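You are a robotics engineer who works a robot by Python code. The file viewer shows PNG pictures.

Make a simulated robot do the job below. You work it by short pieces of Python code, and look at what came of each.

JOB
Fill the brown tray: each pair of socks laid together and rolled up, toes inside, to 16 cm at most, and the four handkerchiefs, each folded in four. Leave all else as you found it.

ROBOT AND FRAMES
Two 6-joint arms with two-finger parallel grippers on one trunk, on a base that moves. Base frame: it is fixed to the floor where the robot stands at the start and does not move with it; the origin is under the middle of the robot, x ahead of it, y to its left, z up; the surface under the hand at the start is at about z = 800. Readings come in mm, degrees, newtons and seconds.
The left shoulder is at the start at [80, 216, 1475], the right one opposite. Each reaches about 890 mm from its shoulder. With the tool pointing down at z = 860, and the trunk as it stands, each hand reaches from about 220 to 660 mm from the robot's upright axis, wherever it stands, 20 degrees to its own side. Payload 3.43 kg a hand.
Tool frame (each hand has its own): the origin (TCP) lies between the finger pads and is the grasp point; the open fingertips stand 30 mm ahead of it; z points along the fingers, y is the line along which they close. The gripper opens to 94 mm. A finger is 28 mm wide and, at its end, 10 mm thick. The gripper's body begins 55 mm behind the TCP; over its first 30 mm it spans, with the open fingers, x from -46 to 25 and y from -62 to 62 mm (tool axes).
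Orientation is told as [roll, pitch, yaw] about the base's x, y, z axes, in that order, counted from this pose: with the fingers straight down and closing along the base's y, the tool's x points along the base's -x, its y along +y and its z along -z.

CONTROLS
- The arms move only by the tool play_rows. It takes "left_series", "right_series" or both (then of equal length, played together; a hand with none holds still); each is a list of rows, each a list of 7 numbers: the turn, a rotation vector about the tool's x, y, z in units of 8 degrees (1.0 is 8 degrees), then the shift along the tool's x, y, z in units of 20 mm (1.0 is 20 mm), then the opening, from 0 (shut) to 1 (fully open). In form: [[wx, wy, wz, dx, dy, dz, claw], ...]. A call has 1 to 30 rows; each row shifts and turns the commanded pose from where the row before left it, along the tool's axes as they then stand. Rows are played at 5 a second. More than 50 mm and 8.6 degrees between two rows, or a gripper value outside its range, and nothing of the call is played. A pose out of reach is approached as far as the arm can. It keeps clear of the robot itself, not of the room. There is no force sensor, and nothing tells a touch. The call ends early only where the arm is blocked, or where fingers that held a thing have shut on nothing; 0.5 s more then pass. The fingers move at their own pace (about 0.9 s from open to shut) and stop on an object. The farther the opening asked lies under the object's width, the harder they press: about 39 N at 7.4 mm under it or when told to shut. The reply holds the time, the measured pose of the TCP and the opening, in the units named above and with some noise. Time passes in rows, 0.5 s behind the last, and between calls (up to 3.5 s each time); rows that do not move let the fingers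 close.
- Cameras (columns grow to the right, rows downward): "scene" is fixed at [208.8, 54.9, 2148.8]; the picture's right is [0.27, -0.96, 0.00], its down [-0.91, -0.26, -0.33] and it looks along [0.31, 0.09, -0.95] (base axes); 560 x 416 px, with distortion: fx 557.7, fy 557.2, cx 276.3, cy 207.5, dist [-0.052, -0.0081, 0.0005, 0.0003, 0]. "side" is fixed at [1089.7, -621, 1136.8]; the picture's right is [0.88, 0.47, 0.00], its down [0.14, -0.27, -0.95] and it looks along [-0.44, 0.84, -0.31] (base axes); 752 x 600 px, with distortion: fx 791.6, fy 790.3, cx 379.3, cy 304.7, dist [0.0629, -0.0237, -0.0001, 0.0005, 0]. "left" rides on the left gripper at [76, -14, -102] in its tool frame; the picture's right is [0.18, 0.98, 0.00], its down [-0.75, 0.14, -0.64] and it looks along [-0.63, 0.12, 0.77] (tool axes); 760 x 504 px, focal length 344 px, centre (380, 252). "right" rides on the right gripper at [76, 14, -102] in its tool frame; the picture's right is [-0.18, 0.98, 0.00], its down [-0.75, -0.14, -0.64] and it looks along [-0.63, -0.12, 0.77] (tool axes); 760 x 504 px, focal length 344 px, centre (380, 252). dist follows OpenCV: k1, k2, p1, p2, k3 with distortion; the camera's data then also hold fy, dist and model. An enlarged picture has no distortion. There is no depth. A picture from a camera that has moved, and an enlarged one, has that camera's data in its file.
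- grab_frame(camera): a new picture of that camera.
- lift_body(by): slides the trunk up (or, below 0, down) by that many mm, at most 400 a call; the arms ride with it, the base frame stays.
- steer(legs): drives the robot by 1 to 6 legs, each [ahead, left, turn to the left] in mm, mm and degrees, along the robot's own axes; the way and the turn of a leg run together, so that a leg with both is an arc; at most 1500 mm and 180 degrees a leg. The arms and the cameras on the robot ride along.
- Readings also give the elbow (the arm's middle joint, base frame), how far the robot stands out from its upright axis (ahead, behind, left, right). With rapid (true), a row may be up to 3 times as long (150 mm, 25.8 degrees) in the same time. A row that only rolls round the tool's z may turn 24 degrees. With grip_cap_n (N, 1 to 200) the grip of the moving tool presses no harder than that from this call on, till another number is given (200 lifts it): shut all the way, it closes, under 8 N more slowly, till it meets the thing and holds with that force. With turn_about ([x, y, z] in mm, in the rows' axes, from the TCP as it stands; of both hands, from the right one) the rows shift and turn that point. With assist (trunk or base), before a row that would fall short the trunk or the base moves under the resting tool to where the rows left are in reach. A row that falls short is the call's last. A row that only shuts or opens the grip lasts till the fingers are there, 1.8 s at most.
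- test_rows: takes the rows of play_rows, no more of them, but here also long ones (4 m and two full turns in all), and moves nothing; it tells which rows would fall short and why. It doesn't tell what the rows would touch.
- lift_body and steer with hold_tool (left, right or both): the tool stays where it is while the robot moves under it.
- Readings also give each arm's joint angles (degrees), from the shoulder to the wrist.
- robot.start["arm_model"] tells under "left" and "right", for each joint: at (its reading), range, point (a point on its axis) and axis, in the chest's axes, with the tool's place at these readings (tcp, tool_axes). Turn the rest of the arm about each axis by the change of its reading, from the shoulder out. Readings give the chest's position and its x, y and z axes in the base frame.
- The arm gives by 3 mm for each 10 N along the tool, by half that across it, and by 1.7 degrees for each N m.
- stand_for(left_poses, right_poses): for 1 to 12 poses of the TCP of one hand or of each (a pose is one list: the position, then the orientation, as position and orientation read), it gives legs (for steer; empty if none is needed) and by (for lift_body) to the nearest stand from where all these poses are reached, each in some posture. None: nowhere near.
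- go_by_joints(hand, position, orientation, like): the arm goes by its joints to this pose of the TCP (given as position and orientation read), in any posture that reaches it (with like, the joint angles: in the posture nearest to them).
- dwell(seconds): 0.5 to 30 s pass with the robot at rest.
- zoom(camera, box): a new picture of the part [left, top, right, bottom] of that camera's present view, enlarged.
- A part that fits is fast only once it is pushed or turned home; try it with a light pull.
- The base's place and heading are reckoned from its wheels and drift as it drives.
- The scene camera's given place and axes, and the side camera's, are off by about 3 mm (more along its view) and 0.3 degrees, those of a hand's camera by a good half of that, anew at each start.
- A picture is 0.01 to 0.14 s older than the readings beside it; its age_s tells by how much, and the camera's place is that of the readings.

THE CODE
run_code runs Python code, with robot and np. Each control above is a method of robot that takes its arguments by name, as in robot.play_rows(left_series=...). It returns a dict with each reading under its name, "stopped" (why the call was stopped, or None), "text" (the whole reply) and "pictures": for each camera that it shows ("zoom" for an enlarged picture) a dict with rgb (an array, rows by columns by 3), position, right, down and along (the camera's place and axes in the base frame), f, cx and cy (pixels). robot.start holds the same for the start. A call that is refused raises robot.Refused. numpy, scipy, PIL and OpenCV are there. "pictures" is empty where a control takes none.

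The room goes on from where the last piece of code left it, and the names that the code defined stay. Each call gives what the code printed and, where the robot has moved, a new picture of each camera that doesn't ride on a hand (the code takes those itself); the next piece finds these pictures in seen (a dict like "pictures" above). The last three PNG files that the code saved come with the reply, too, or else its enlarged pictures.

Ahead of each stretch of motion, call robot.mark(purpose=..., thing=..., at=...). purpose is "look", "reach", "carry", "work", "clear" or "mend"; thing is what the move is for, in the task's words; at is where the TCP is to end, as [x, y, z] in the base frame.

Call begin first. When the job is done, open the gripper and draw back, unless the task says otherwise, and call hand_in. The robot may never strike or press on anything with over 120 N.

Request:
begin()

```text
The code runs in /workdir/runs/start0.
clock: 0.0
left_position: [458.9, 274.5, 1014.8]
left_orientation: [0.0, 0.0, 0.0]
left_finger_gap: 94.1
left_joint angles: [8.8, 6.8, 0.0, 108.2, 0.0, -115.1, -8.8]
left_elbow: [159.0, 228.0, 1119.0]
right_position: [516.5, -121.8, 925.0]
right_orientation: [0.0, 0.1, -0.1]
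right_finger_gap: 94.1
right_joint angles: [-12.1, 14.6, 0.0, 81.6, 0.0, -96.3, 12.2]
right_elbow: [204.0, -189.0, 1133.0]
trunk travel left (down, up): [-806.0, 34.0]
robot x, y, heading: [1.0, 1.2, -0.3]
stands out: [560.0, 330.0, 340.0, 300.0]
chest position: [0.3, 0.0, 1474.3]
chest axes: [[1.0, 0.0, -0.0002], [0.0, 1.0, 0.0], [0.0002, 0.0, 1.0]]
at 0 s; pictures: scene, side
```

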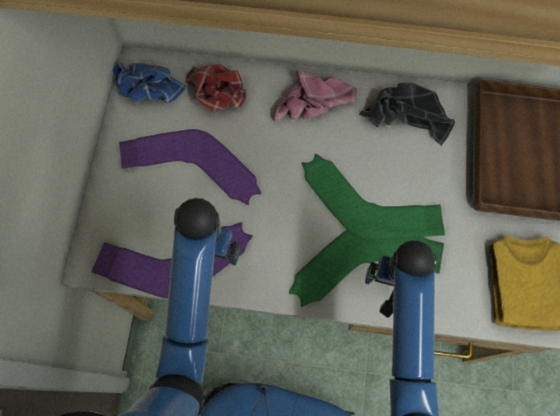

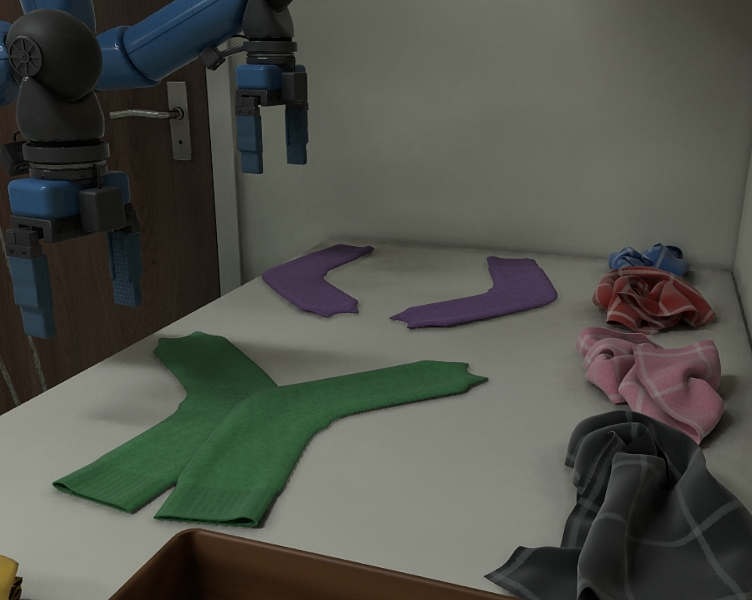

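```python
import numpy as np, cv2
from PIL import Image
print(robot.start.keys())
for k,v in robot.start.items():
    if k not in('pictures','text'): print(k,v)
for k,p in robot.start['pictures'].items():
    print(k,{a:b for a,b in p.items() if a!='rgb'})
z=robot.zoom(camera='scene',box=[60,20,340,320])
print({a:b for a,b in z['pictures']['zoom'].items() if a!='rgb'}, z['pictures']['zoom']['rgb'].shape)
Image.fromarray(z['pictures']['zoom']['rgb']).save('a.png')
z=robot.zoom(camera='scene',box=[280,40,560,340])
Image.fromarray(z['pictures']['zoom']['rgb']).save('b.png')
l=robot.grab_frame(camera='left');r=robot.grab_frame(camera='right')
Image.fromarray(np.vstack([l['pictures']['left']['rgb'],r['pictures']['right']['rgb']])).save('c.png')
print(l['text'])
```

```text
dict_keys(['stopped', 'text', 'clock', 'left_position', 'left_orientation', 'left_finger_gap', 'left_joint angles', 'left_elbow', 'right_position', 'right_orientation', 'right_finger_gap', 'right_joint angles', 'right_elbow', 'trunk travel left (down, up)', 'robot x, y, heading', 'stands out', 'chest position', 'chest axes', 'pictures', 'arm_model'])
stopped None
clock 0.0
left_position [458.9, 274.5, 1014.8]
left_orientation [0.0, 0.0, 0.0]
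left_finger_gap 94.1
left_joint angles [8.8, 6.8, 0.0, 108.2, 0.0, -115.1, -8.8]
left_elbow [159.0, 228.0, 1119.0]
right_position [516.5, -121.8, 925.0]
right_orientation [0.0, 0.1, -0.1]
right_finger_gap 94.1
right_joint angles [-12.1, 14.6, 0.0, 81.6, 0.0, -96.3, 12.2]
right_elbow [204.0, -189.0, 1133.0]
trunk travel left (down, up) [-806.0, 34.0]
robot x, y, heading [1.0, 1.2, -0.3]
stands out [560.0, 330.0, 340.0, 300.0]
chest position [0.3, 0.0, 1474.3]
chest axes [[1.0, 0.0, -0.0002], [0.0, 1.0, 0.0], [0.0002, 0.0, 1.0]]
arm_model {'left': {'at': [8.84, 6.83, 0.0, 108.25, -0.01, -115.05, -8.8], 'range': [[-107.0, 107.0], [-66.0, 124.0], [0.0, 0.0], [2.0, 147.0], [-164.0, 164.0], [-115.0, 115.0], [-172.0, 172.0]], 'point': [[79.7, 215.6, 102.1], [79.7, 215.6, 0.2], [92.5, 217.6, -107.7], [158.7, 227.9, -355.2], [265.1, 244.4, -345.6], [458.4, 274.5, -254.1], [458.4, 274.5, -324.1]], 'axis': [[-0.0002, 0.0, 1.0], [0.1536, -0.9881, 0.0], [0.0, 0.0, 0.0], [0.1536, -0.9881, 0.0], [-0.8949, -0.1391, -0.424], [0.1536, -0.9881, -0.0001], [-0.0006, -0.0002, 1.0]], 'slides': [False, False, False, False, False, False, False], 'tcp': [458.5, 274.5, -459.1], 'tool_axes': [[-1.0, -0.0006, -0.0006], [-0.0006, 1.0, 0.0002], [0.0006, 0.0002, -1.0]]}, 'right': {'at': [-12.12, 14.58, 0.0, 81.57, 0.02, -96.27, 12.2], 'range': [[-107.0, 107.0], [-66.0, 124.0], [0.0, 0.0], [2.0, 147.0], [-164.0, 164.0], [-115.0, 115.0], [-172.0, 172.0]], 'point': [[79.7, -215.7, 102.1], [79.7, -215.7, 0.2], [106.5, -209.9, -105.0], [204.0, -189.0, -341.2], [306.6, -166.9, -367.1], [516.5, -121.9, -344.0], [516.4, -121.9, -414.0]], 'axis': [[0.0002, 0.0, -1.0], [0.21, -0.9777, 0.0], [0.0, 0.0, 0.0], [0.21, -0.9777, 0.0], [0.9721, 0.2087, 0.1072], [0.21, -0.9777, -0.0004], [-0.0021, 0.0, -1.0]], 'slides':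 [False, False, False, False, False, False, False], 'tcp': [516.1, -121.9, -549.0], 'tool_axes': [[-1.0, 0.0014, 0.0021], [0.0014, 1.0, -0.0001], [-0.0021, 0.0, -1.0]]}}
scene {'position': array([ 208.8,   54.9, 2148.8]), 'right': array([ 0.2736, -0.9618,  0.    ]), 'down': array([-0.9096, -0.2587, -0.3252]), 'along': array([ 0.3128,  0.089 , -0.9456]), 'f': 557.7, 'cx': 276.3, 'cy': 207.5, 'fy': 557.2, 'dist': array([-0.052 , -0.0081,  0.0005,  0.0003,  0.    ]), 'model': 'radial', 'age_s': 0.102}
right {'position': array([ 440.5, -108.3, 1027.4]), 'right': array([ 0.1856,  0.9826, -0.0012]), 'down': array([ 0.7555, -0.1419,  0.6395]), 'along': array([ 0.6282, -0.1196, -0.7688]), 'f': 344.5, 'cx': 380.0, 'cy': 252.0, 'age_s': 0.085}
left {'position': array([ 382. ,  260. , 1117.5]), 'right': array([-1.846e-01,  9.828e-01,  1.000e-04]), 'down': array([0.7538, 0.1416, 0.6417]), 'along': array([ 0.6306,  0.1185, -0.767 ]), 'f': 344.5, 'cx': 380.0, 'cy': 252.0, 'age_s': 0.105}
side {'position': array([1089.7, -621. , 1136.8]), 'right': array([0.8843, 0.4669, 0.    ]), 'down': array([ 0.1425, -0.2698, -0.9523]), 'along': array([-0.4446,  0.8421, -0.3051]), 'f': 791.6, 'cx': 379.3, 'cy': 304.7, 'fy': 790.3, 'dist': array([ 0.0629, -0.0237, -0.0001,  0.0005,  0.    ]), 'model': 'radial', 'age_s': 0.093}
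{'position': array([ 208.8,   54.9, 2148.8]), 'right': array([ 0.2736, -0.9618,  0.    ]), 'down': array([-0.9096, -0.2587, -0.3252]), 'along': array([ 0.3128,  0.089 , -0.9456]), 'f': 757.8, 'cx': 385.5, 'cy': 259.0, 'age_s': 0.102} (414, 560, 3)
taken
at 0 s; pictures: a.png, b.png, c.png
```

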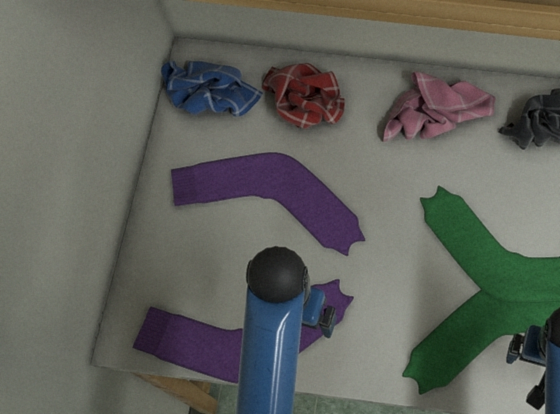

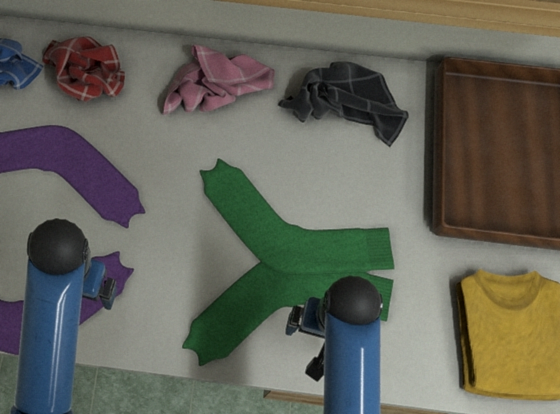

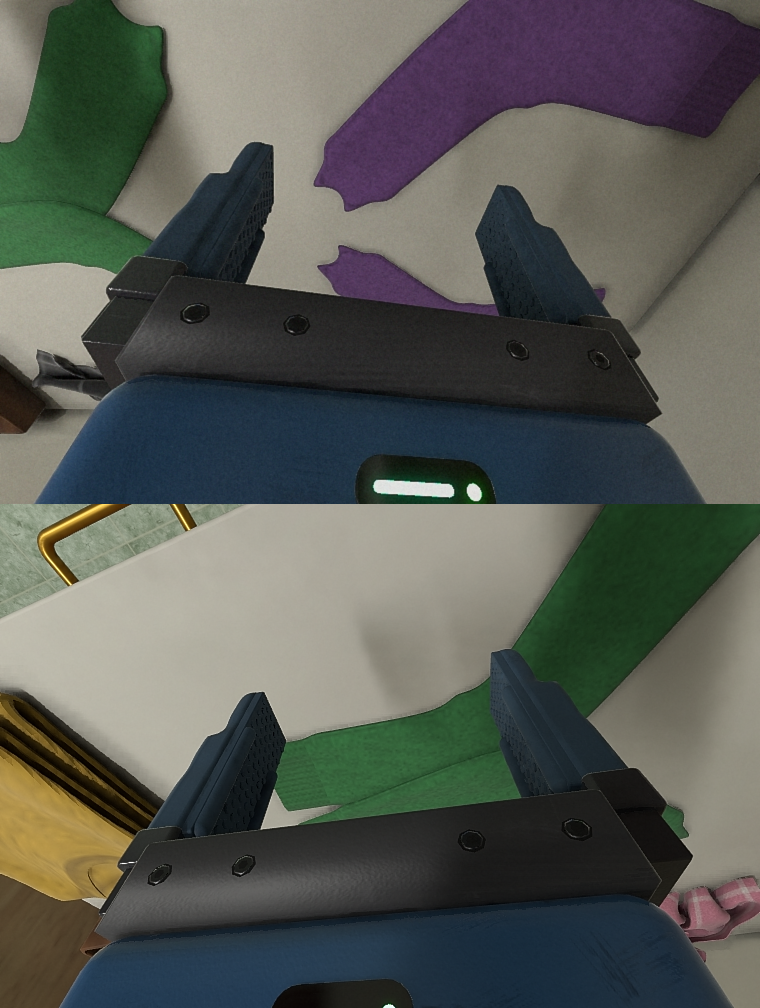

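```python
import numpy as np, cv2
from PIL import Image
from scipy.spatial.transform import Rotation as Rot
def proj(p,P):
    P=np.asarray(P,float); d=P-p['position']
    x=d@p['right'];y=d@p['down'];z=d@p['along']
    x=x/z;y=y/z
    if 'dist' in p and p['dist'] is not None:
        k1,k2,p1,p2,k3=p['dist'];r2=x*x+y*y;ra=1+k1*r2+k2*r2**2+k3*r2**3
        x,y=x*ra+2*p1*x*y+p2*(r2+2*x*x),y*ra+p1*(r2+2*y*y)+2*p2*x*y
    return np.stack([p['cx']+p['f']*x,p['cy']+p.get('fy',p['f'])*y],-1),z
def ray(p,u,v):
    x=(u-p['cx'])/p['f'];y=(v-p['cy'])/p.get('fy',p['f'])
    if 'dist' in p and p['dist'] is not None:
        K=np.eye(3);x,y=cv2.undistortPoints(np.array([[[x,y]]],float),K,np.array(p['dist'],float))[0,0]
    d=p['along']+x*p['right']+y*p['down'];return d/np.linalg.norm(d)
def onz(p,u,v,z=800):
    d=ray(p,u,v);return p['position']+d*(z-p['position'][2])/d[2]
def tri(*obs):
    A=np.zeros((3,3));b=np.zeros(3)
    for p,u,v in obs:
        d=ray(p,u,v);M=np.eye(3)-np.outer(d,d);A+=M;b+=M@p['position']
    X=np.linalg.solve(A,b)
    return X,[np.linalg.norm(np.cross(X-p['position'],ray(p,u,v))) for p,u,v in obs]
def zoom(cam,box):
    return robot.zoom(camera=cam,box=[int(b) for b in box])['pictures']['zoom']
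def grab(cam):
    return robot.grab_frame(camera=cam)['pictures'][cam]
def ortho(ps,x0,x1,y0,y1,s=1.0,z=800,grid=50):
    # picture: up = +x, left = +y
    if isinstance(ps,dict): ps=[ps]
    H=int((x1-x0)*s);W=int((y1-y0)*s)
    X,Y=np.meshgrid(x1-(np.arange(H)+.5)/s,y1-(np.arange(W)+.5)/s,indexing='ij')
    P=np.stack([X,Y,np.full_like(X,z)],-1)
    out=np.zeros((H,W,3),np.uint8)
    for p in ps:
        uv,zz=proj(p,P);h,w=p['rgb'].shape[:2]
        im=cv2.remap(p['rgb'],uv[...,0].astype(np.float32),uv[...,1].astype(np.float32),cv2.INTER_CUBIC)
        m=(uv[...,0]>1)&(uv[...,0]<w-2)&(uv[...,1]>1)&(uv[...,1]<h-2)&(zz>0)
        out[m]=im[m]
    raw=out.copy()
    if grid:
        ov=out.copy()
        for x in np.arange(np.ceil(x0/grid)*grid,x1,grid):
            r=int((x1-x)*s);cv2.line(ov,(0,r),(W,r),(255,255,255),1)
        for y in np.arange(np.ceil(y0/grid)*grid,y1,grid):
            c=int((y1-y)*s);cv2.line(ov,(c,0),(c,H),(255,255,255),1)
        out=cv2.addWeighted(out,.8,ov,.2,0)
        for x in np.arange(np.ceil(x0/grid)*grid,x1,grid):
            r=int((x1-x)*s);cv2.putText(out,str(int(x)),(2,r-2),0,.38,(255,255,0),1,cv2.LINE_AA)
        for y in np.arange(np.ceil(y0/grid)*grid,y1,grid):
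            c=int((y1-y)*s);cv2.putText(out,str(int(y)),(c+2,11),0,.38,(0,255,255),1,cv2.LINE_AA)
    return out
def save(a,n): Image.fromarray(a).save(n)
def gam(a,g=0.75): return (255*(a/255.)**g).astype(np.uint8)
SC=robot.start['pictures']['scene'];SD=robot.start['pictures']['side']
def tiles(x0,x1,y0,y1,w=140,z=800):
    c=np.array([[x,y,z] for x in(x0,x1) for y in (y0,y1)])
    uv,_=proj(SC,c);u0,v0=np.maximum(uv.min(0)-4,0);u1,v1=np.minimum(uv.max(0)+4,[560,416])
    h=w*416/560
    nu=max(1,int(np.ceil((u1-u0)/(w-10))));nv=max(1,int(np.ceil((v1-v0)/(h-10))))
    us=np.linspace(u0,max(u0,u1-w),nu) if nu>1 else [(u0+u1-w)/2]
    vs=np.linspace(v0,max(v0,v1-h),nv) if nv>1 else [(v0+v1-h)/2]
    ps=[]
    for u in us:
        for v in vs:
            u_=np.clip(u,0,560-w);v_=np.clip(v,0,416-h)
            ps.append(zoom('scene',[u_,v_,u_+w,v_+h]))
    return ps
T0=tiles(250,1150,-700,850)
print(len(T0))
save(gam(ortho(T0,200,1200,-750,850,0.9)),'a.png')
save(gam(ortho(SD,200,1200,-750,850,0.9)),'b.png')
```

```text
25
at 0 s; pictures: a.png, b.png
```

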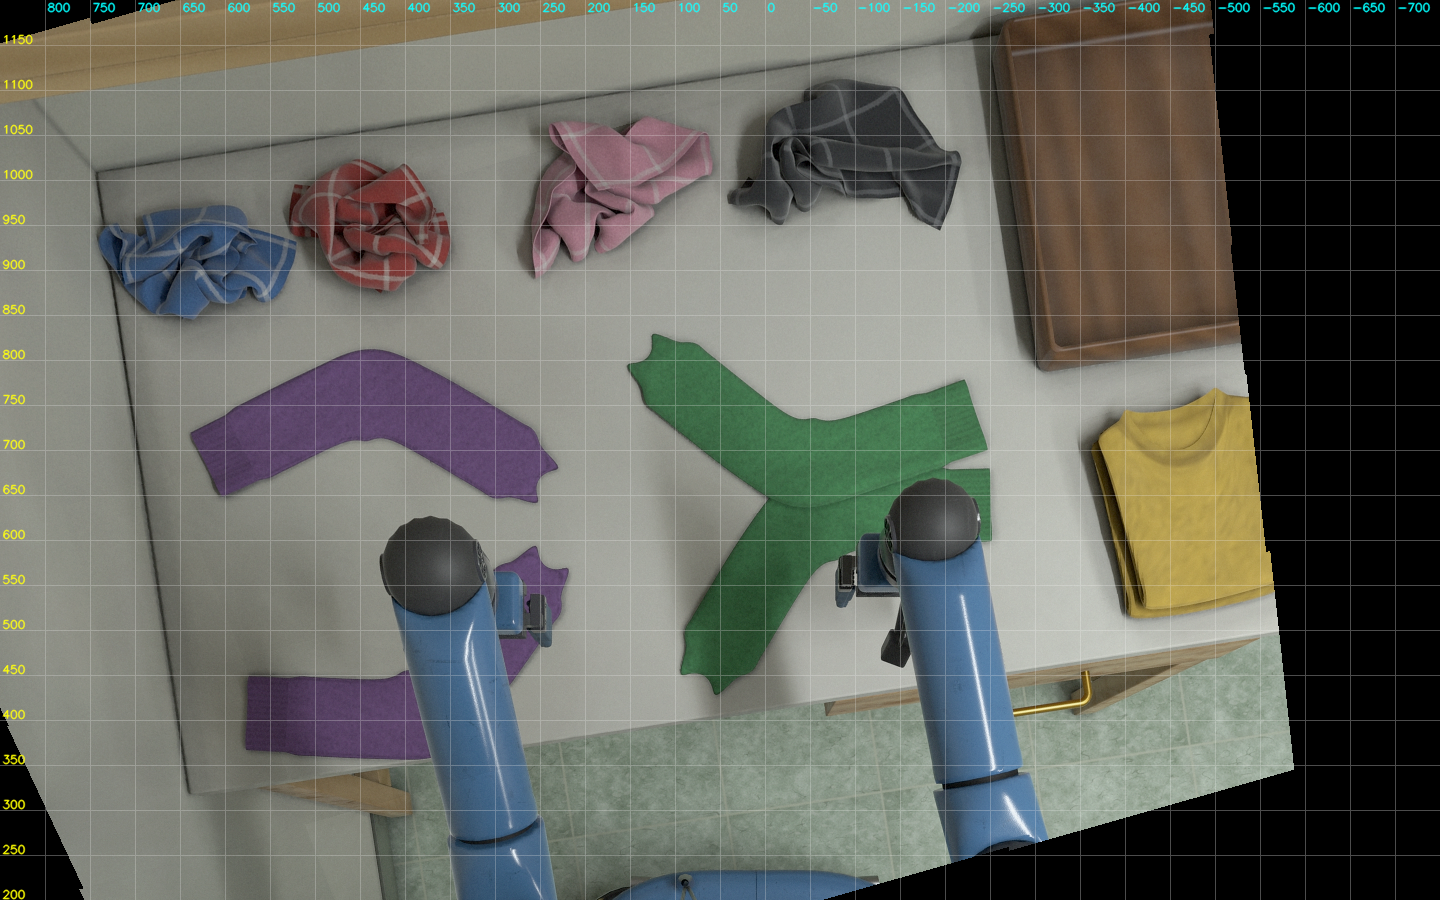

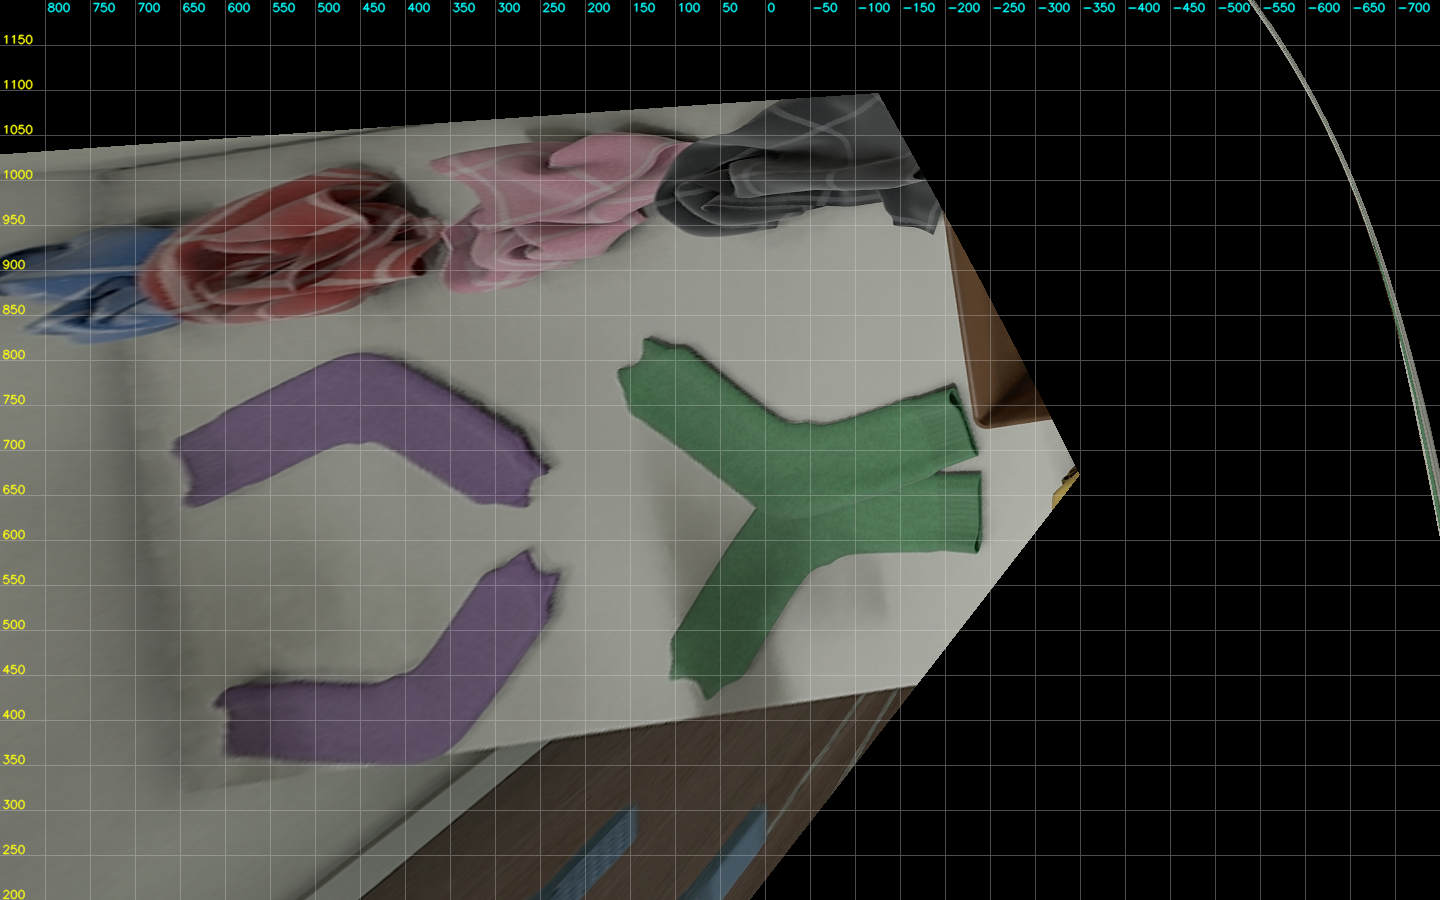

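```python
a=zoom('side',[30,310,510,560]);save(gam(a['rgb']),'a.png')
b=zoom('side',[560,220,752,460]);c=zoom('side',[460,380,752,600])
save(np.vstack([gam(b['rgb']),gam(c['rgb'])]),'b.png')
ims=[gam(zoom('scene',bx)['rgb']) for bx in ([105,45,195,112],[172,55,262,122],[268,60,362,130],[358,72,460,148])]
print([i.shape for i in ims])
ims=[cv2.resize(i,(700,520)) for i in ims]
save(np.vstack([np.hstack(ims[:2]),np.hstack(ims[2:])]),'c.png')
```

```text
[(414, 560, 3), (414, 560, 3), (414, 560, 3), (414, 560, 3)]
at 0 s; pictures: a.png, b.png, c.png
```

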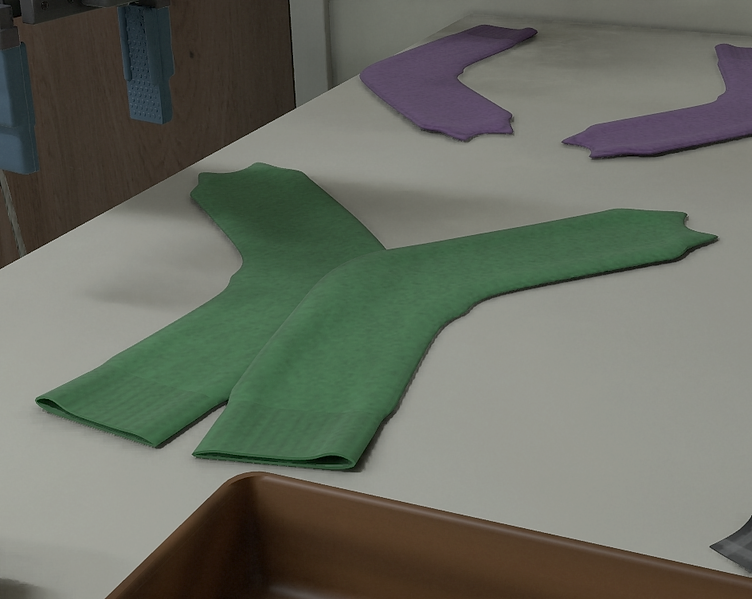

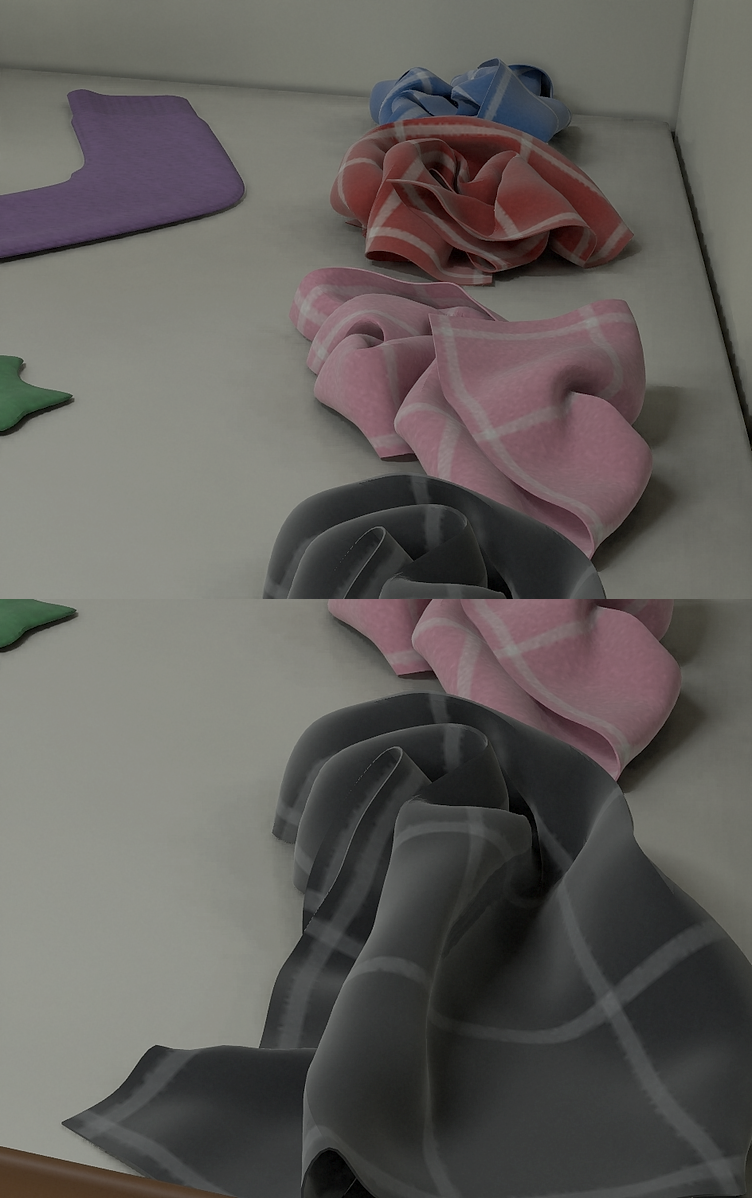

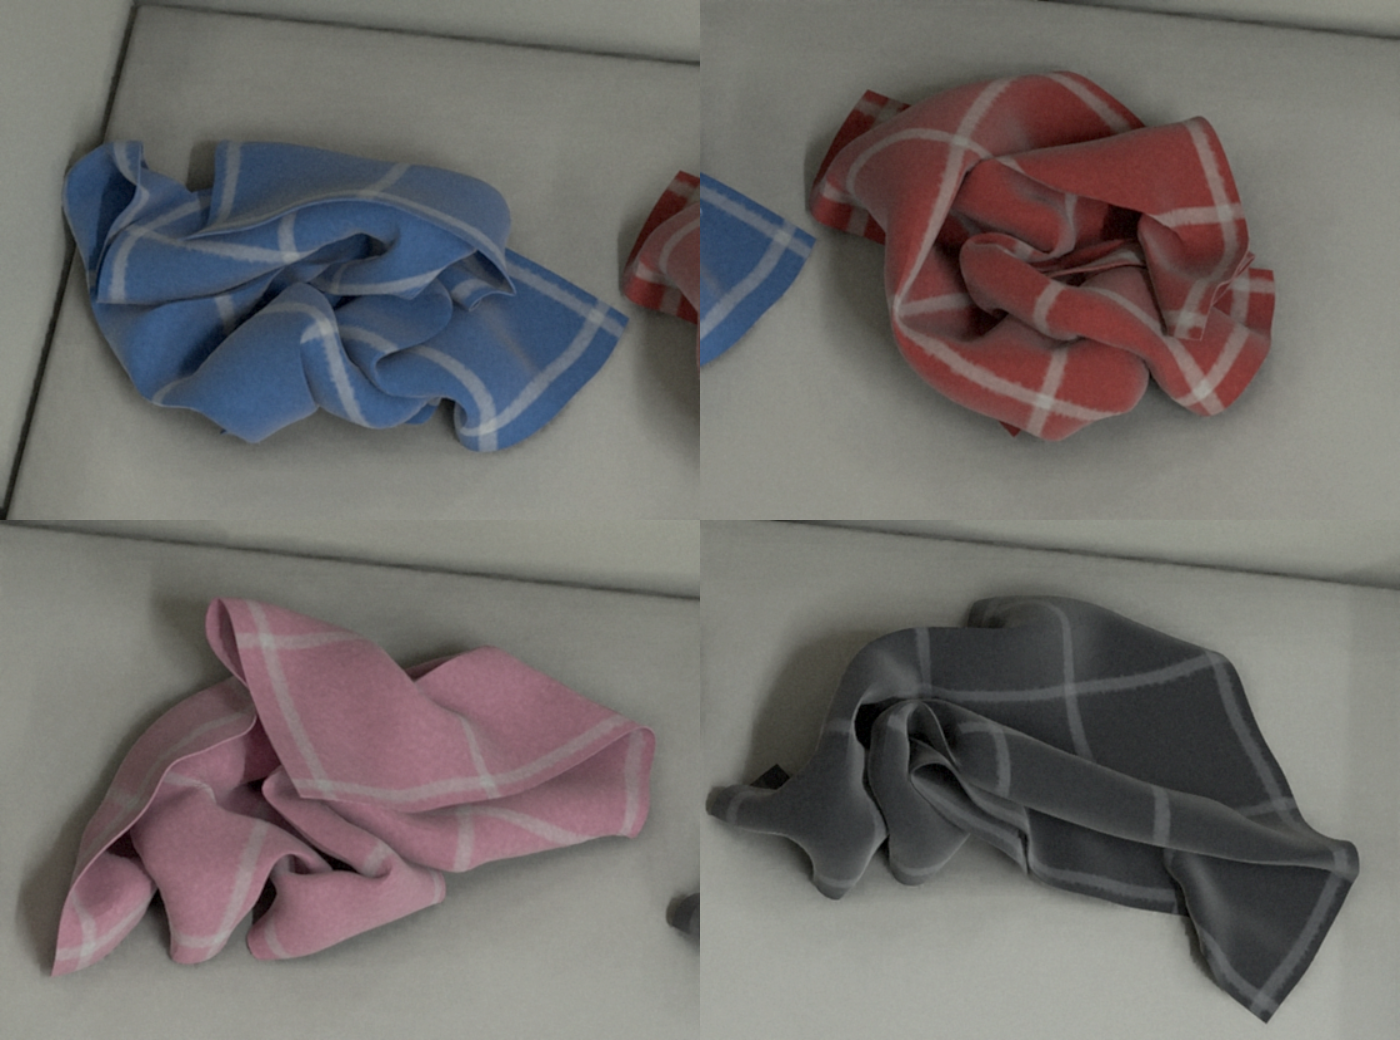

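```python
import time
a=zoom('scene',[100,270,330,416]);b=zoom('scene',[330,270,560,416]);c=zoom('scene',[0,0,280,208]);d=zoom('scene',[280,0,560,208])
f=lambda p:cv2.resize(gam(p['rgb'],.6),(700,520))
save(np.vstack([np.hstack([f(c),f(d)]),np.hstack([f(a),f(b)])]),'a.png')
a=zoom('side',[0,120,280,345]);b=zoom('side',[170,0,400,185])
save(np.hstack([gam(a['rgb'],.6),gam(b['rgb'],.6)]),'b.png')
print(robot.stand_for(left_poses=[[920,600,840,0,0,0]])['text'])
print(robot.stand_for(left_poses=[[920,600,840,0,-40,0]])['text'])
print(robot.stand_for(right_poses=[[1000,-400,850,0,0,0]])['text'])
print(robot.stand_for(right_poses=[[1000,-400,850,0,-30,0]])['text'])
print(robot.test_rows(right_series=[[0,0,0,-15,0,0,1]])['text'])
```

```text
legs: [[225.0, 225.0, 0.0], [0.0, 0.0, -15.0]]
by: -300.0
legs: [[225.0, 225.0, 0.0]]
by: -300.0
legs: [[300.0, -150.0, 0.0], [0.0, 0.0, 15.0]]
by: -200.0
legs: [[300.0, -75.0, 0.0]]
by: -300.0
right hand would fall short: row 1 (row 1: the arm is stretched; short by 153.0 mm and 0.0 degrees; no clear posture reaches the last pose from here; it does with the base 200.0 mm ahead and 0.0 to the left and the trunk moved by -150.0; with assist the robot looks for a place from which the rows are in reach)
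at 0 s; pictures: scene, side, a.png, b.png
```

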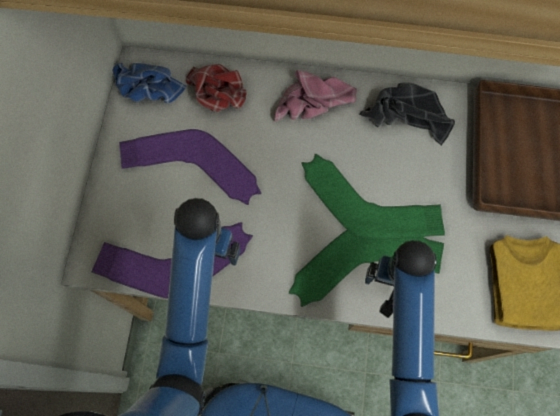

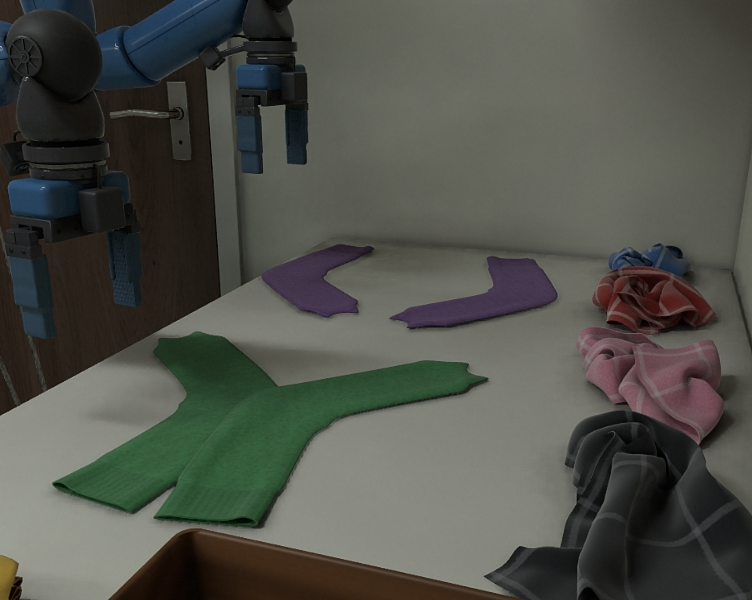

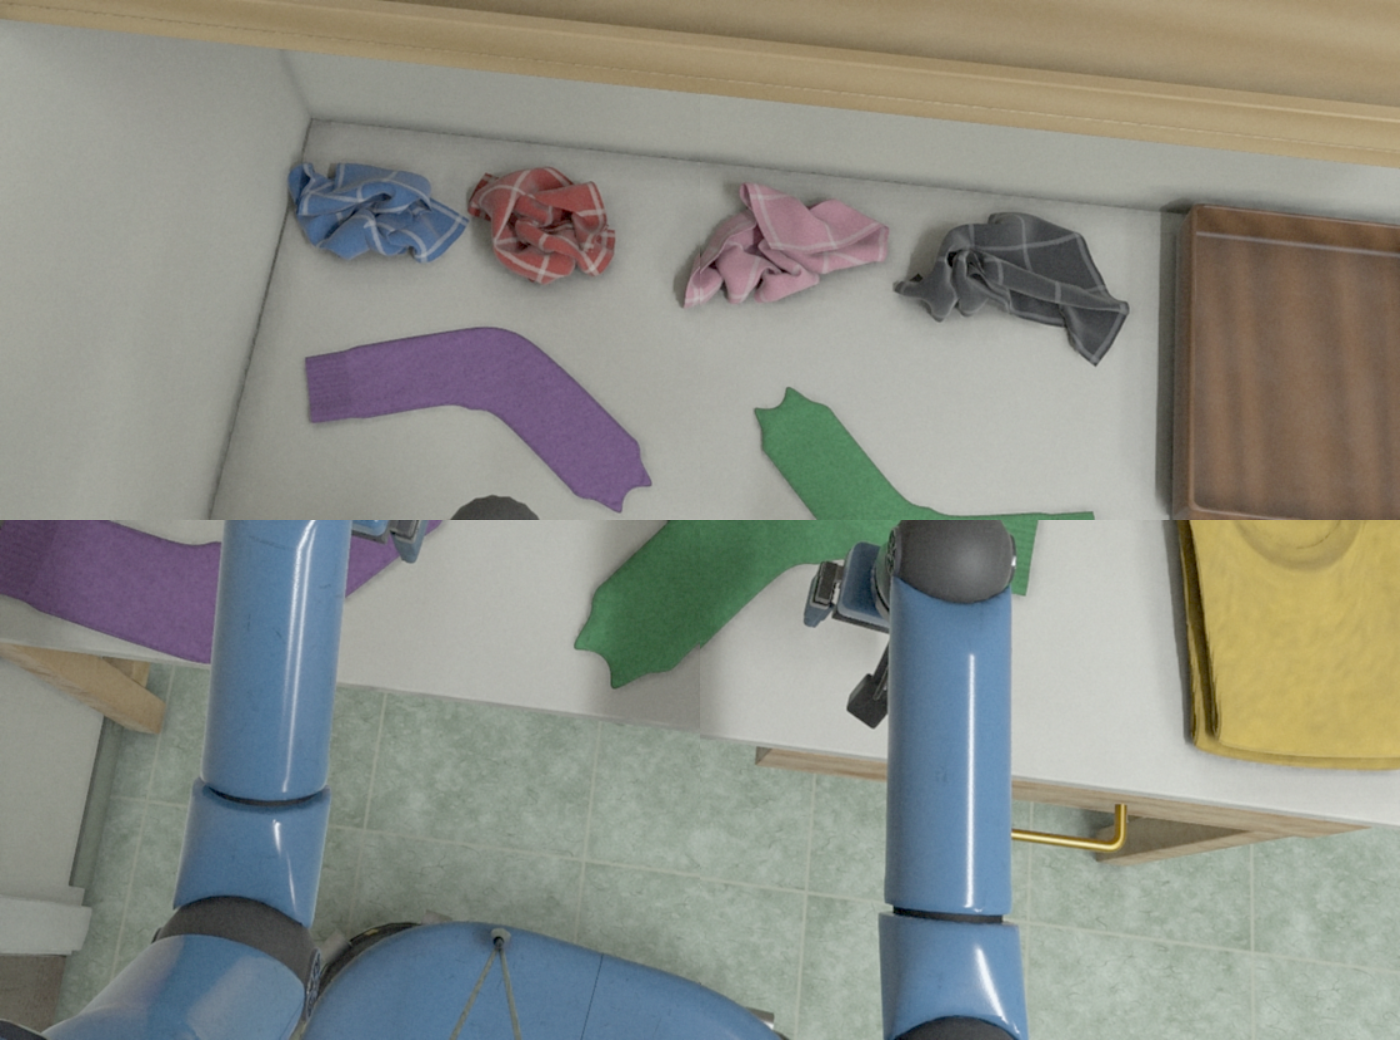

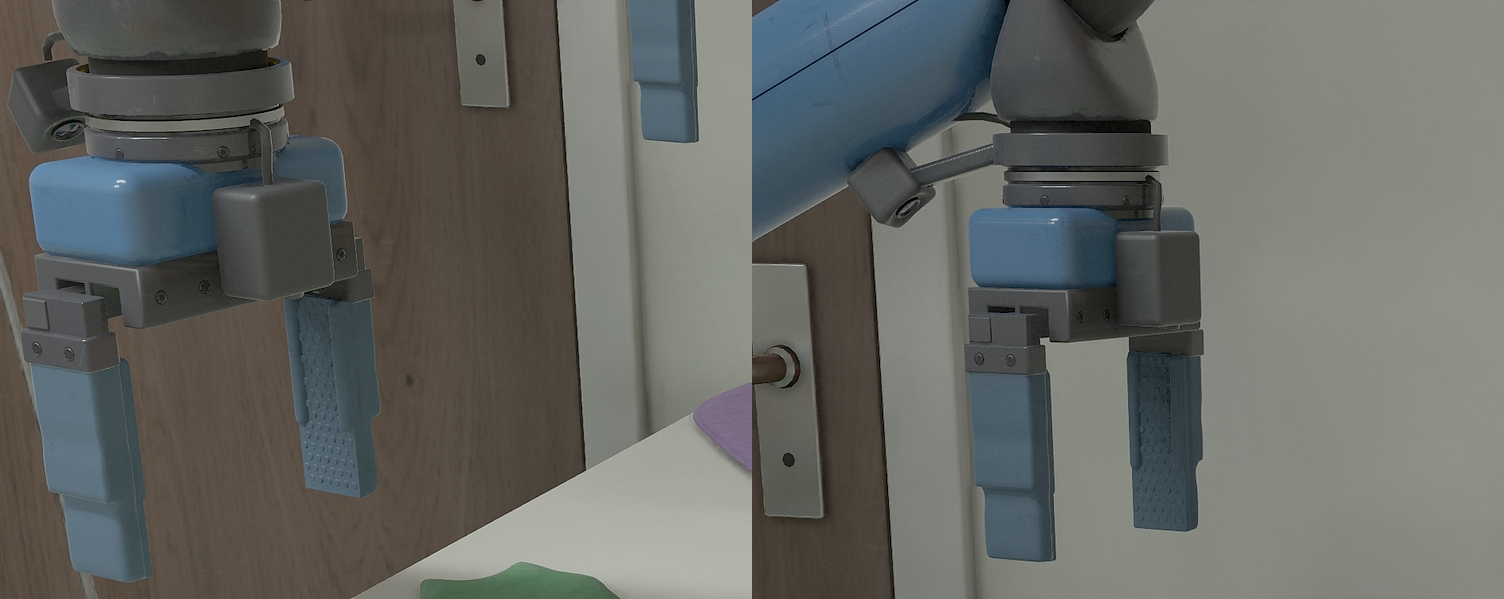

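```python
AM=robot.start['arm_model']
R0=np.diag([-1.,1,-1])
def Rrpy(r,p,y): return Rot.from_euler('xyz',[r,p,y],degrees=True).as_matrix()@R0
def rpy(R): return Rot.from_matrix(R@R0.T).as_euler('xyz',degrees=True)
JI=[0,1,3,4,5,6]
def fk(h,q,full=False):
    m=AM[h];R=np.eye(3);t=np.zeros(3);pts=[]
    for k,j in enumerate(JI):
        a=np.array(m['axis'][j]);a=a/np.linalg.norm(a);p=np.array(m['point'][j])
        pts.append((R@p+t,R@a))
        Rj=Rot.from_rotvec(a*np.radians(q[k]-m['at'][j])).as_matrix()
        t=R@(p-Rj@p)+t;R=R@Rj
    P=R@np.array(m['tcp'])+t;Q=R@np.array(m['tool_axes']).T
    return (P,Q,pts) if full else (P,Q)
def ik(h,P,Q,q0,it=60):
    q=np.array(q0,float);rg=np.array(AM[h]['range'])[JI]
    for i in range(it):
        p,R,pts=fk(h,q,True)
        e=np.r_[P-p,200*Rot.from_matrix(Q@R.T).as_rotvec()]
        if np.linalg.norm(e)<.05:break
        J=np.array([np.r_[np.cross(a,p-o),200*a] for o,a in pts]).T
        dq=np.degrees(np.linalg.solve(J.T@J+25*np.eye(6),J.T@e));dq*=min(1,15/np.abs(dq).max())
        q=np.clip(q+dq,rg[:,0],rg[:,1])
    return q,np.linalg.norm(e)
ST={k:v for k,v in robot.start.items()}
def q_now(h): return np.array(ST[h+'_joint angles'])[JI]
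def chest(): return np.array(ST['chest position']),np.array(ST['chest axes']).T
def ikw(h,P,Q,q0=None,ch=None):
    c,A=ch or chest()
    return ik(h,A.T@(np.array(P,float)-c),A.T@Q,q_now(h) if q0 is None else q0)
for h in('left','right'):
    print(fk(h,q_now(h)),ikw(h,ST[h+'_position'],Rrpy(*ST[h+'_orientation'])))
# table edges from the scene camera
p=zoom('scene',[0,0,560,416])
o=ortho(T0,200,1200,-750,850,0.9,grid=0)
def mk_ch(x,y,hd,z): return (np.array([x,y,z]),Rot.from_euler('z',hd,degrees=True).as_matrix())
for zc in (1500,1400,1300,1200):
  for tilt in (0,30,60,90):
    s=''
    for z in (830,950,1100,1250):
        ok=[x for x in range(150,1000,25) if (lambda r:r[1]<1)(ik('left',np.array([x,150,z-zc]),Rrpy(0,-tilt,0),[0,20,80,0,-60,0],25))]
        s+=f' z{z}:{(ok[0],ok[-1]) if ok else None}'
    print(zc,tilt,s)
```

```text
(array([ 458.04162579,  274.12553927, -459.5650926 ]), array([[-9.99999036e-01,  1.71891458e-04, -1.61793609e-03],
       [ 1.72262076e-04,  1.00000014e+00, -3.03422902e-04],
       [ 1.61800413e-03, -3.03341404e-04, -9.99998845e-01]])) (array([ 8.83979451e+00,  6.85615281e+00,  1.08158851e+02, -1.46492322e-03,
       -1.15000000e+02, -8.83053901e+00]), np.float64(0.04685925830205049))
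(array([ 516.33637762, -122.08138298, -548.67678894]), array([[-1.00000017e+00,  1.78661429e-03, -1.68597177e-03],
       [ 1.78702157e-03,  9.99999322e-01, -2.65263949e-04],
       [ 1.68549675e-03, -3.65335677e-04, -1.00000075e+00]])) (array([-1.21286128e+01,  1.45991782e+01,  8.15080036e+01,  1.62197352e-02,
       -9.61954904e+01,  1.22279773e+01]), np.float64(0.0007798493943981861))
1500 0  z830:(150, 575) z950:(150, 650) z1100:(600, 725) z1250:(725, 750)
1500 30  z830:(175, 650) z950:(175, 750) z1100:(325, 825) z1250:(600, 850)
1500 60  z830:(250, 625) z950:(250, 750) z1100:(250, 850) z1250:(475, 900)
1500 90  z830:(275, 400) z950:(275, 675) z1100:(275, 825) z1250:(375, 900)
1400 0  z830:(150, 650) z950:(175, 700) z1100:(700, 750) z1250:(750, 750)
1400 30  z830:(175, 725) z950:(175, 800) z1100:(450, 850) z1250:(700, 850)
1400 60  z830:(250, 750) z950:(250, 825) z1100:(425, 900) z1250:(525, 925)
1400 90  z830:(275, 650) z950:(275, 775) z1100:(275, 875) z1250:(500, 925)
1300 0  z830:(150, 700) z950:(650, 725) z1100:(750, 750) z1250:None
1300 30  z830:(175, 775) z950:(375, 825) z1100:(650, 850) z1250:(750, 850)
1300 60  z830:(250, 825) z950:(350, 875) z1100:(500, 925) z1250:(575, 925)
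1300 90  z830:(275, 775) z950:(275, 850) z1100:(450, 925) z1250:(550, 950)
1200 0  z830:(650, 725) z950:(725, 750) z1100:(750, 750) z1250:None
1200 30  z830:(375, 825) z950:(600, 850) z1100:(725, 850) z1250:(775, 825)
1200 60  z830:(250, 875) z950:(475, 900) z1100:(525, 925) z1250:(650, 900)
1200 90  z830:(275, 850) z950:(375, 900) z1100:(525, 950) z1250:(550, 950)
at 0 s; pictures: 050_zoom.png
```

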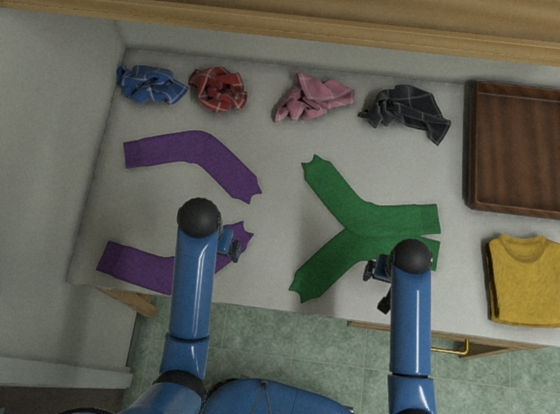

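```python
def finger_lines(P,R,gap):
    L=[]
    for s in(-1,1):
        c=[[-11,s*gap/2,30],[11,s*gap/2,30],[11,s*(gap/2+10),30],[-11,s*(gap/2+10),30]]
        for i in range(4):
            L.append((c[i],c[(i+1)%4]));L.append((c[i],[c[i][0],c[i][1],5]))
    return [(P+R@np.array(a,float),P+R@np.array(b,float)) for a,b in L]
def draw(p,L,col=(255,255,0),im=None):
    im=gam(p['rgb'],.6).copy() if im is None else im
    for a,b in L:
        uv,_=proj(p,np.array([a,b]));cv2.line(im,tuple((uv[0]*16).astype(int)),tuple((uv[1]*16).astype(int)),col,1,cv2.LINE_AA,4)
    return im
ims=[]
for h in('left','right'):
    P=np.array(ST[h+'_position']);R=Rrpy(*ST[h+'_orientation']);row=[]
    for cam,C,w in(('side',SD,100),('scene',SC,47)):
        uv,_=proj(C,P+R@[0,0,15]);p=zoom(cam,[max(0,uv[0]-w),uv[1]-w*.75,max(0,uv[0]-w)+2*w,uv[1]+w*.75])
        row.append(cv2.resize(draw(p,finger_lines(P,R,94)),(640,480)))
    p=robot.start['pictures'][h];row.append(cv2.resize(draw(p,finger_lines(P,R,94))[:,44:716],(640,480)))
    ims.append(np.hstack(row))
save(np.vstack(ims),'a.png')
A=ortho(T0,350,850,-300,650,1.2,z=803,grid=0);B=ortho([robot.start['pictures']['left'],],350,850,-300,650,1.2,z=803,grid=0);C=ortho([robot.start['pictures']['right'],],350,850,-300,650,1.2,z=803,grid=0)
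def edges(a): 
    g=a.astype(np.float32);s=(g.max(2)-g.min(2))/(g.max(2)+5);return cv2.Canny((cv2.GaussianBlur(s,(0,0),1.2)*255).astype(np.uint8),25,60)>0
o=gam(A).copy();o[edges(B)]=(255,255,0);o[edges(C)]=(255,0,0);o[edges(ortho(SD,350,850,-300,650,1.2,z=803,grid=0))]=(0,255,255)
save(o,'b.png')
```

```text
at 0 s; pictures: a.png, b.png
```

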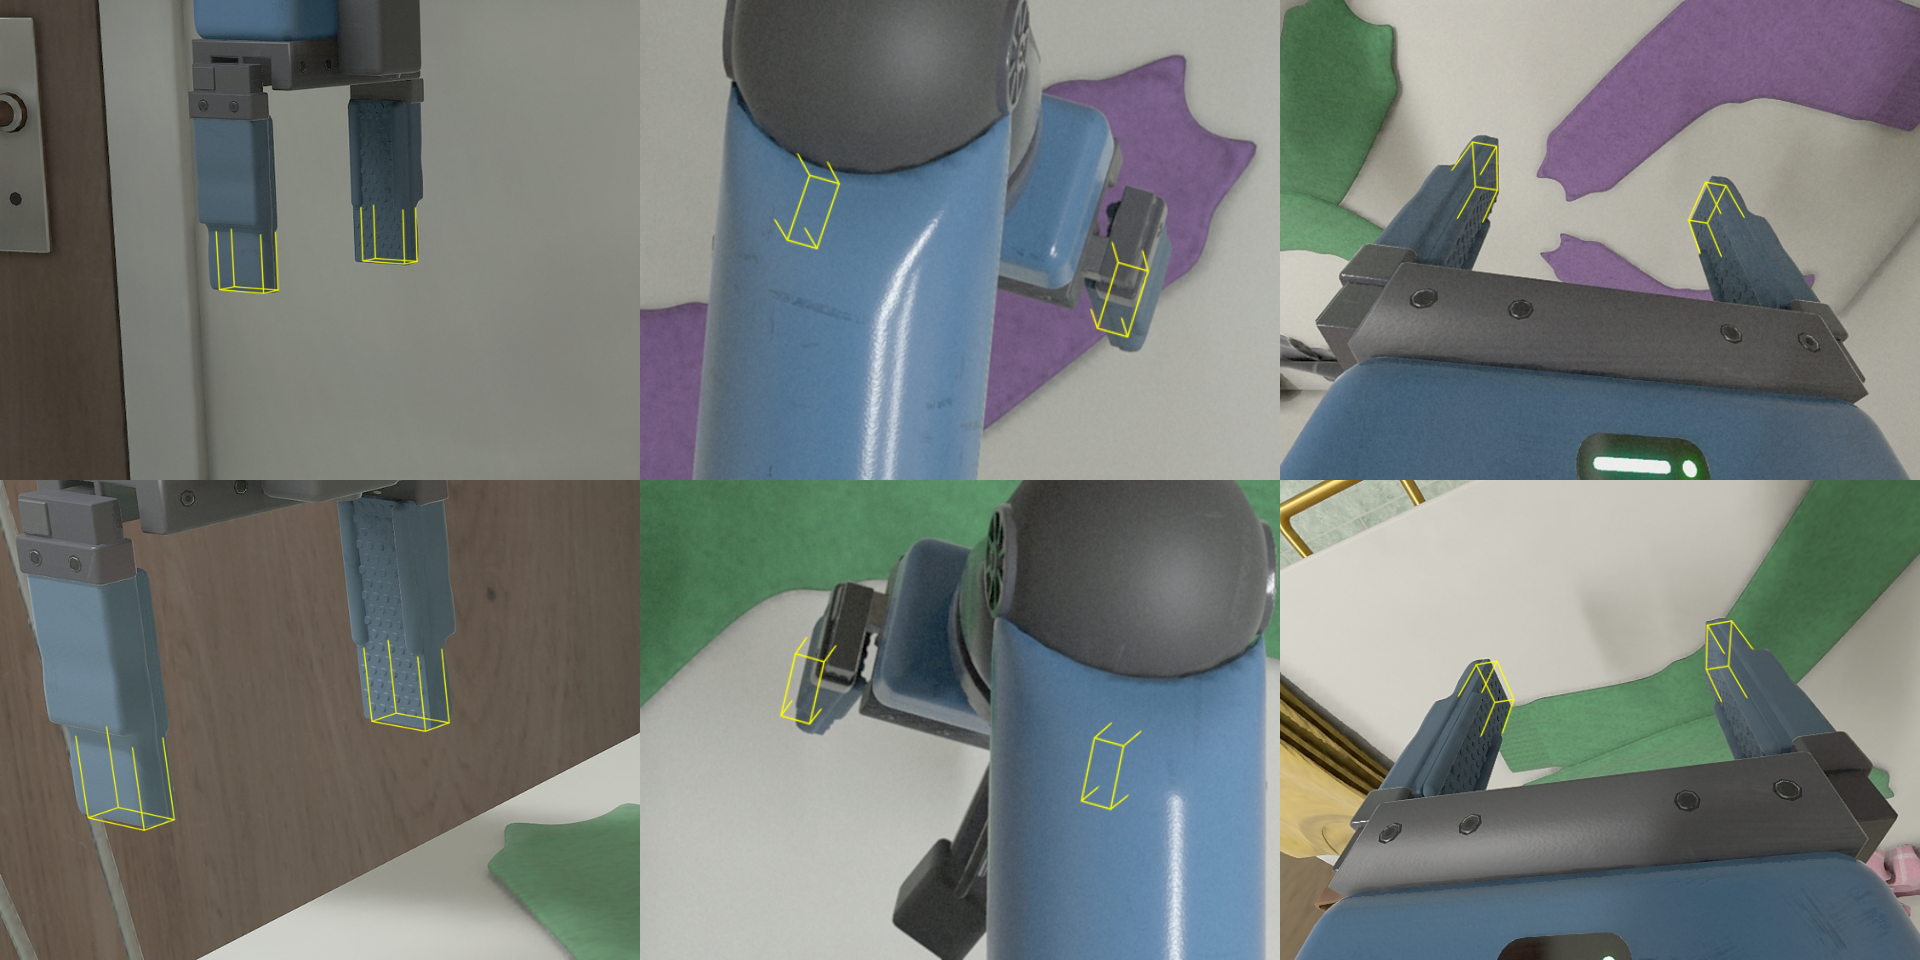

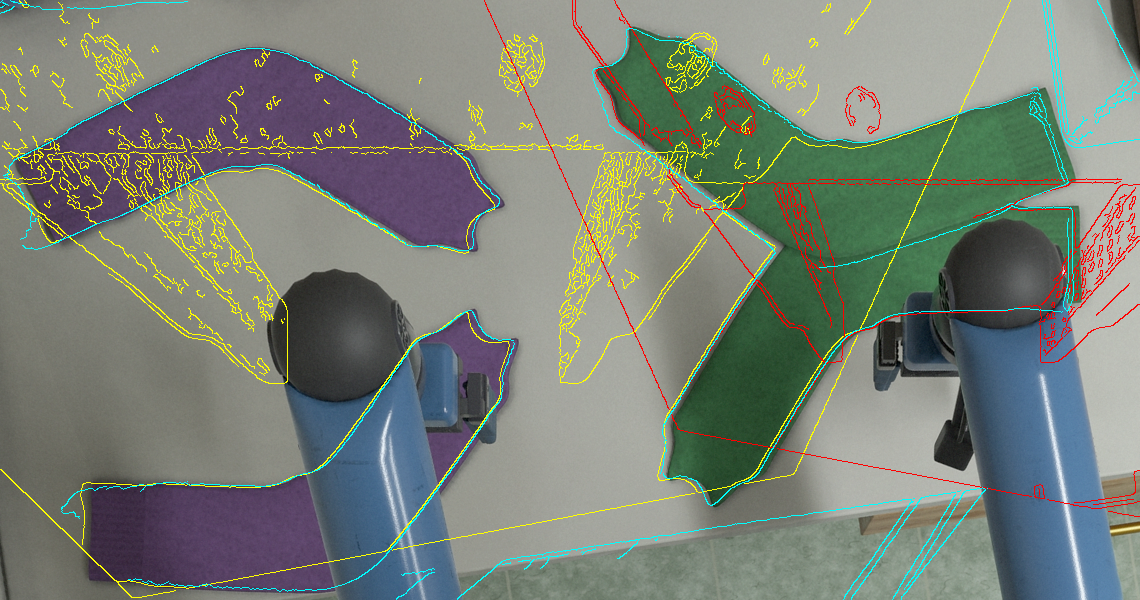

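```python
TA=8.5
def Rz(a): return Rot.from_euler('z',a,degrees=True).as_matrix()
def Rx(a): return Rot.from_euler('x',a,degrees=True).as_matrix()
def Ry(a): return Rot.from_euler('y',a,degrees=True).as_matrix()
MT=Rz(-TA)
ODO={'R':np.eye(3),'t':np.zeros(3)}   # correction of the reckoned frame, in table frame
def toT(P,R=None):
    P=ODO['R']@MT@np.array(P,float)+ODO['t']
    return P if R is None else (P,ODO['R']@MT@R)
def toB(P,R=None):
    P=MT.T@ODO['R'].T@(np.array(P,float)-ODO['t'])
    return P if R is None else (P,MT.T@ODO['R'].T@R)
CORR={'scene':(Rot.from_rotvec([5/1400,0,0]).as_matrix(),np.zeros(3)),'side':(Rot.from_rotvec([0,0,-2/1000]).as_matrix(),np.array([0,0,-1.]))}
def cv(p,cam):
    q=dict(p);q['cam']=cam
    if cam in CORR:
        Rc,tc=CORR[cam];q['position']=MT@(p['position']+tc);M=MT@Rc
    else:
        q['position']=toT(p['position']);M=ODO['R']@MT
    for k in('right','down','along'): q[k]=M@p[k]
    return q
def zoom(cam,box): return cv(robot.zoom(camera=cam,box=[int(b) for b in box])['pictures']['zoom'],cam)
def grab(cam): return cv(robot.grab_frame(camera=cam)['pictures'][cam],cam)
SC=cv(robot.start['pictures']['scene'],'scene');SD=cv(robot.start['pictures']['side'],'side')
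T0=[cv(p,'scene') for p in T0]
def look(cam,P,w):
    # enlarged picture round point P, w mm wide
    C={'scene':SC,'side':SD}.get(cam) or grab(cam);H,W=C['rgb'].shape[:2]
    uv,z=proj(C,np.array(P,float));hw=min(max(w/2*C['f']/z,W/12),W/2);hh=hw*H/W
    u=np.clip(uv[0],hw,W-hw);v=np.clip(uv[1],hh,H-hh)
    return zoom(cam,[u-hw,v-hh,u+hw,v+hh])
def top(x0,x1,y0,y1,s=None,z=803,w=110,grid=50):
    s=s or min(1300/(y1-y0),1000/(x1-x0),3)
    return gam(ortho(tiles(x0,x1,y0,y1,w,z),x0,x1,y0,y1,s,z,grid),.7)
def pose(h): return toT(ST[h+'_position'],Rrpy(*ST[h+'_orientation']))
CMD={h:[*pose(h),1.0] for h in('left','right')}
CMD['left'][1]=MT@R0;CMD['right'][1]=MT@R0
def upd(r):
    for k,v in r.items():
        if k!='pictures': ST[k]=v
def chestT():
    c,A=chest();return toT(c,A)
def status():
    for h in('left','right'):
        P,R=pose(h);print(h,'tip',(P+30*R[:,2]).round(1),'rpy',rpy(R).round(1),'gap',ST[h+'_finger_gap'],'err',(P-CMD[h][0]).round(1),round(np.degrees(Rot.from_matrix(R@CMD[h][1].T).magnitude()),1),'q',q_now(h))
    print('chest',chestT()[0].round(1),'t',ST['clock'],'stopped',ST['stopped'],'out',ST['stands out'])
status()
save(gam(ortho(T0,350,1200,-750,700,1.0,z=803)),'a.png')
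save(gam(ortho(T0,380,900,-400,120,2.0,z=804,grid=25)),'b.png')
```

```text
left tip [494.4 203.7 984.8] rpy [ 0.   0.  -8.5] gap 94.1 err [0. 0. 0.] 0.0 q [   8.8    6.8  108.2    0.  -115.1   -8.8]
right tip [ 492.8 -196.8  895. ] rpy [ 0.   0.1 -8.6] gap 94.1 err [0. 0. 0.] 0.1 q [-12.1  14.6  81.6   0.  -96.3  12.2]
chest [ 3.0000e-01 -0.0000e+00  1.4743e+03] t 0.0 stopped None out [560.0, 330.0, 340.0, 300.0]
at 0 s; pictures: a.png, b.png
```

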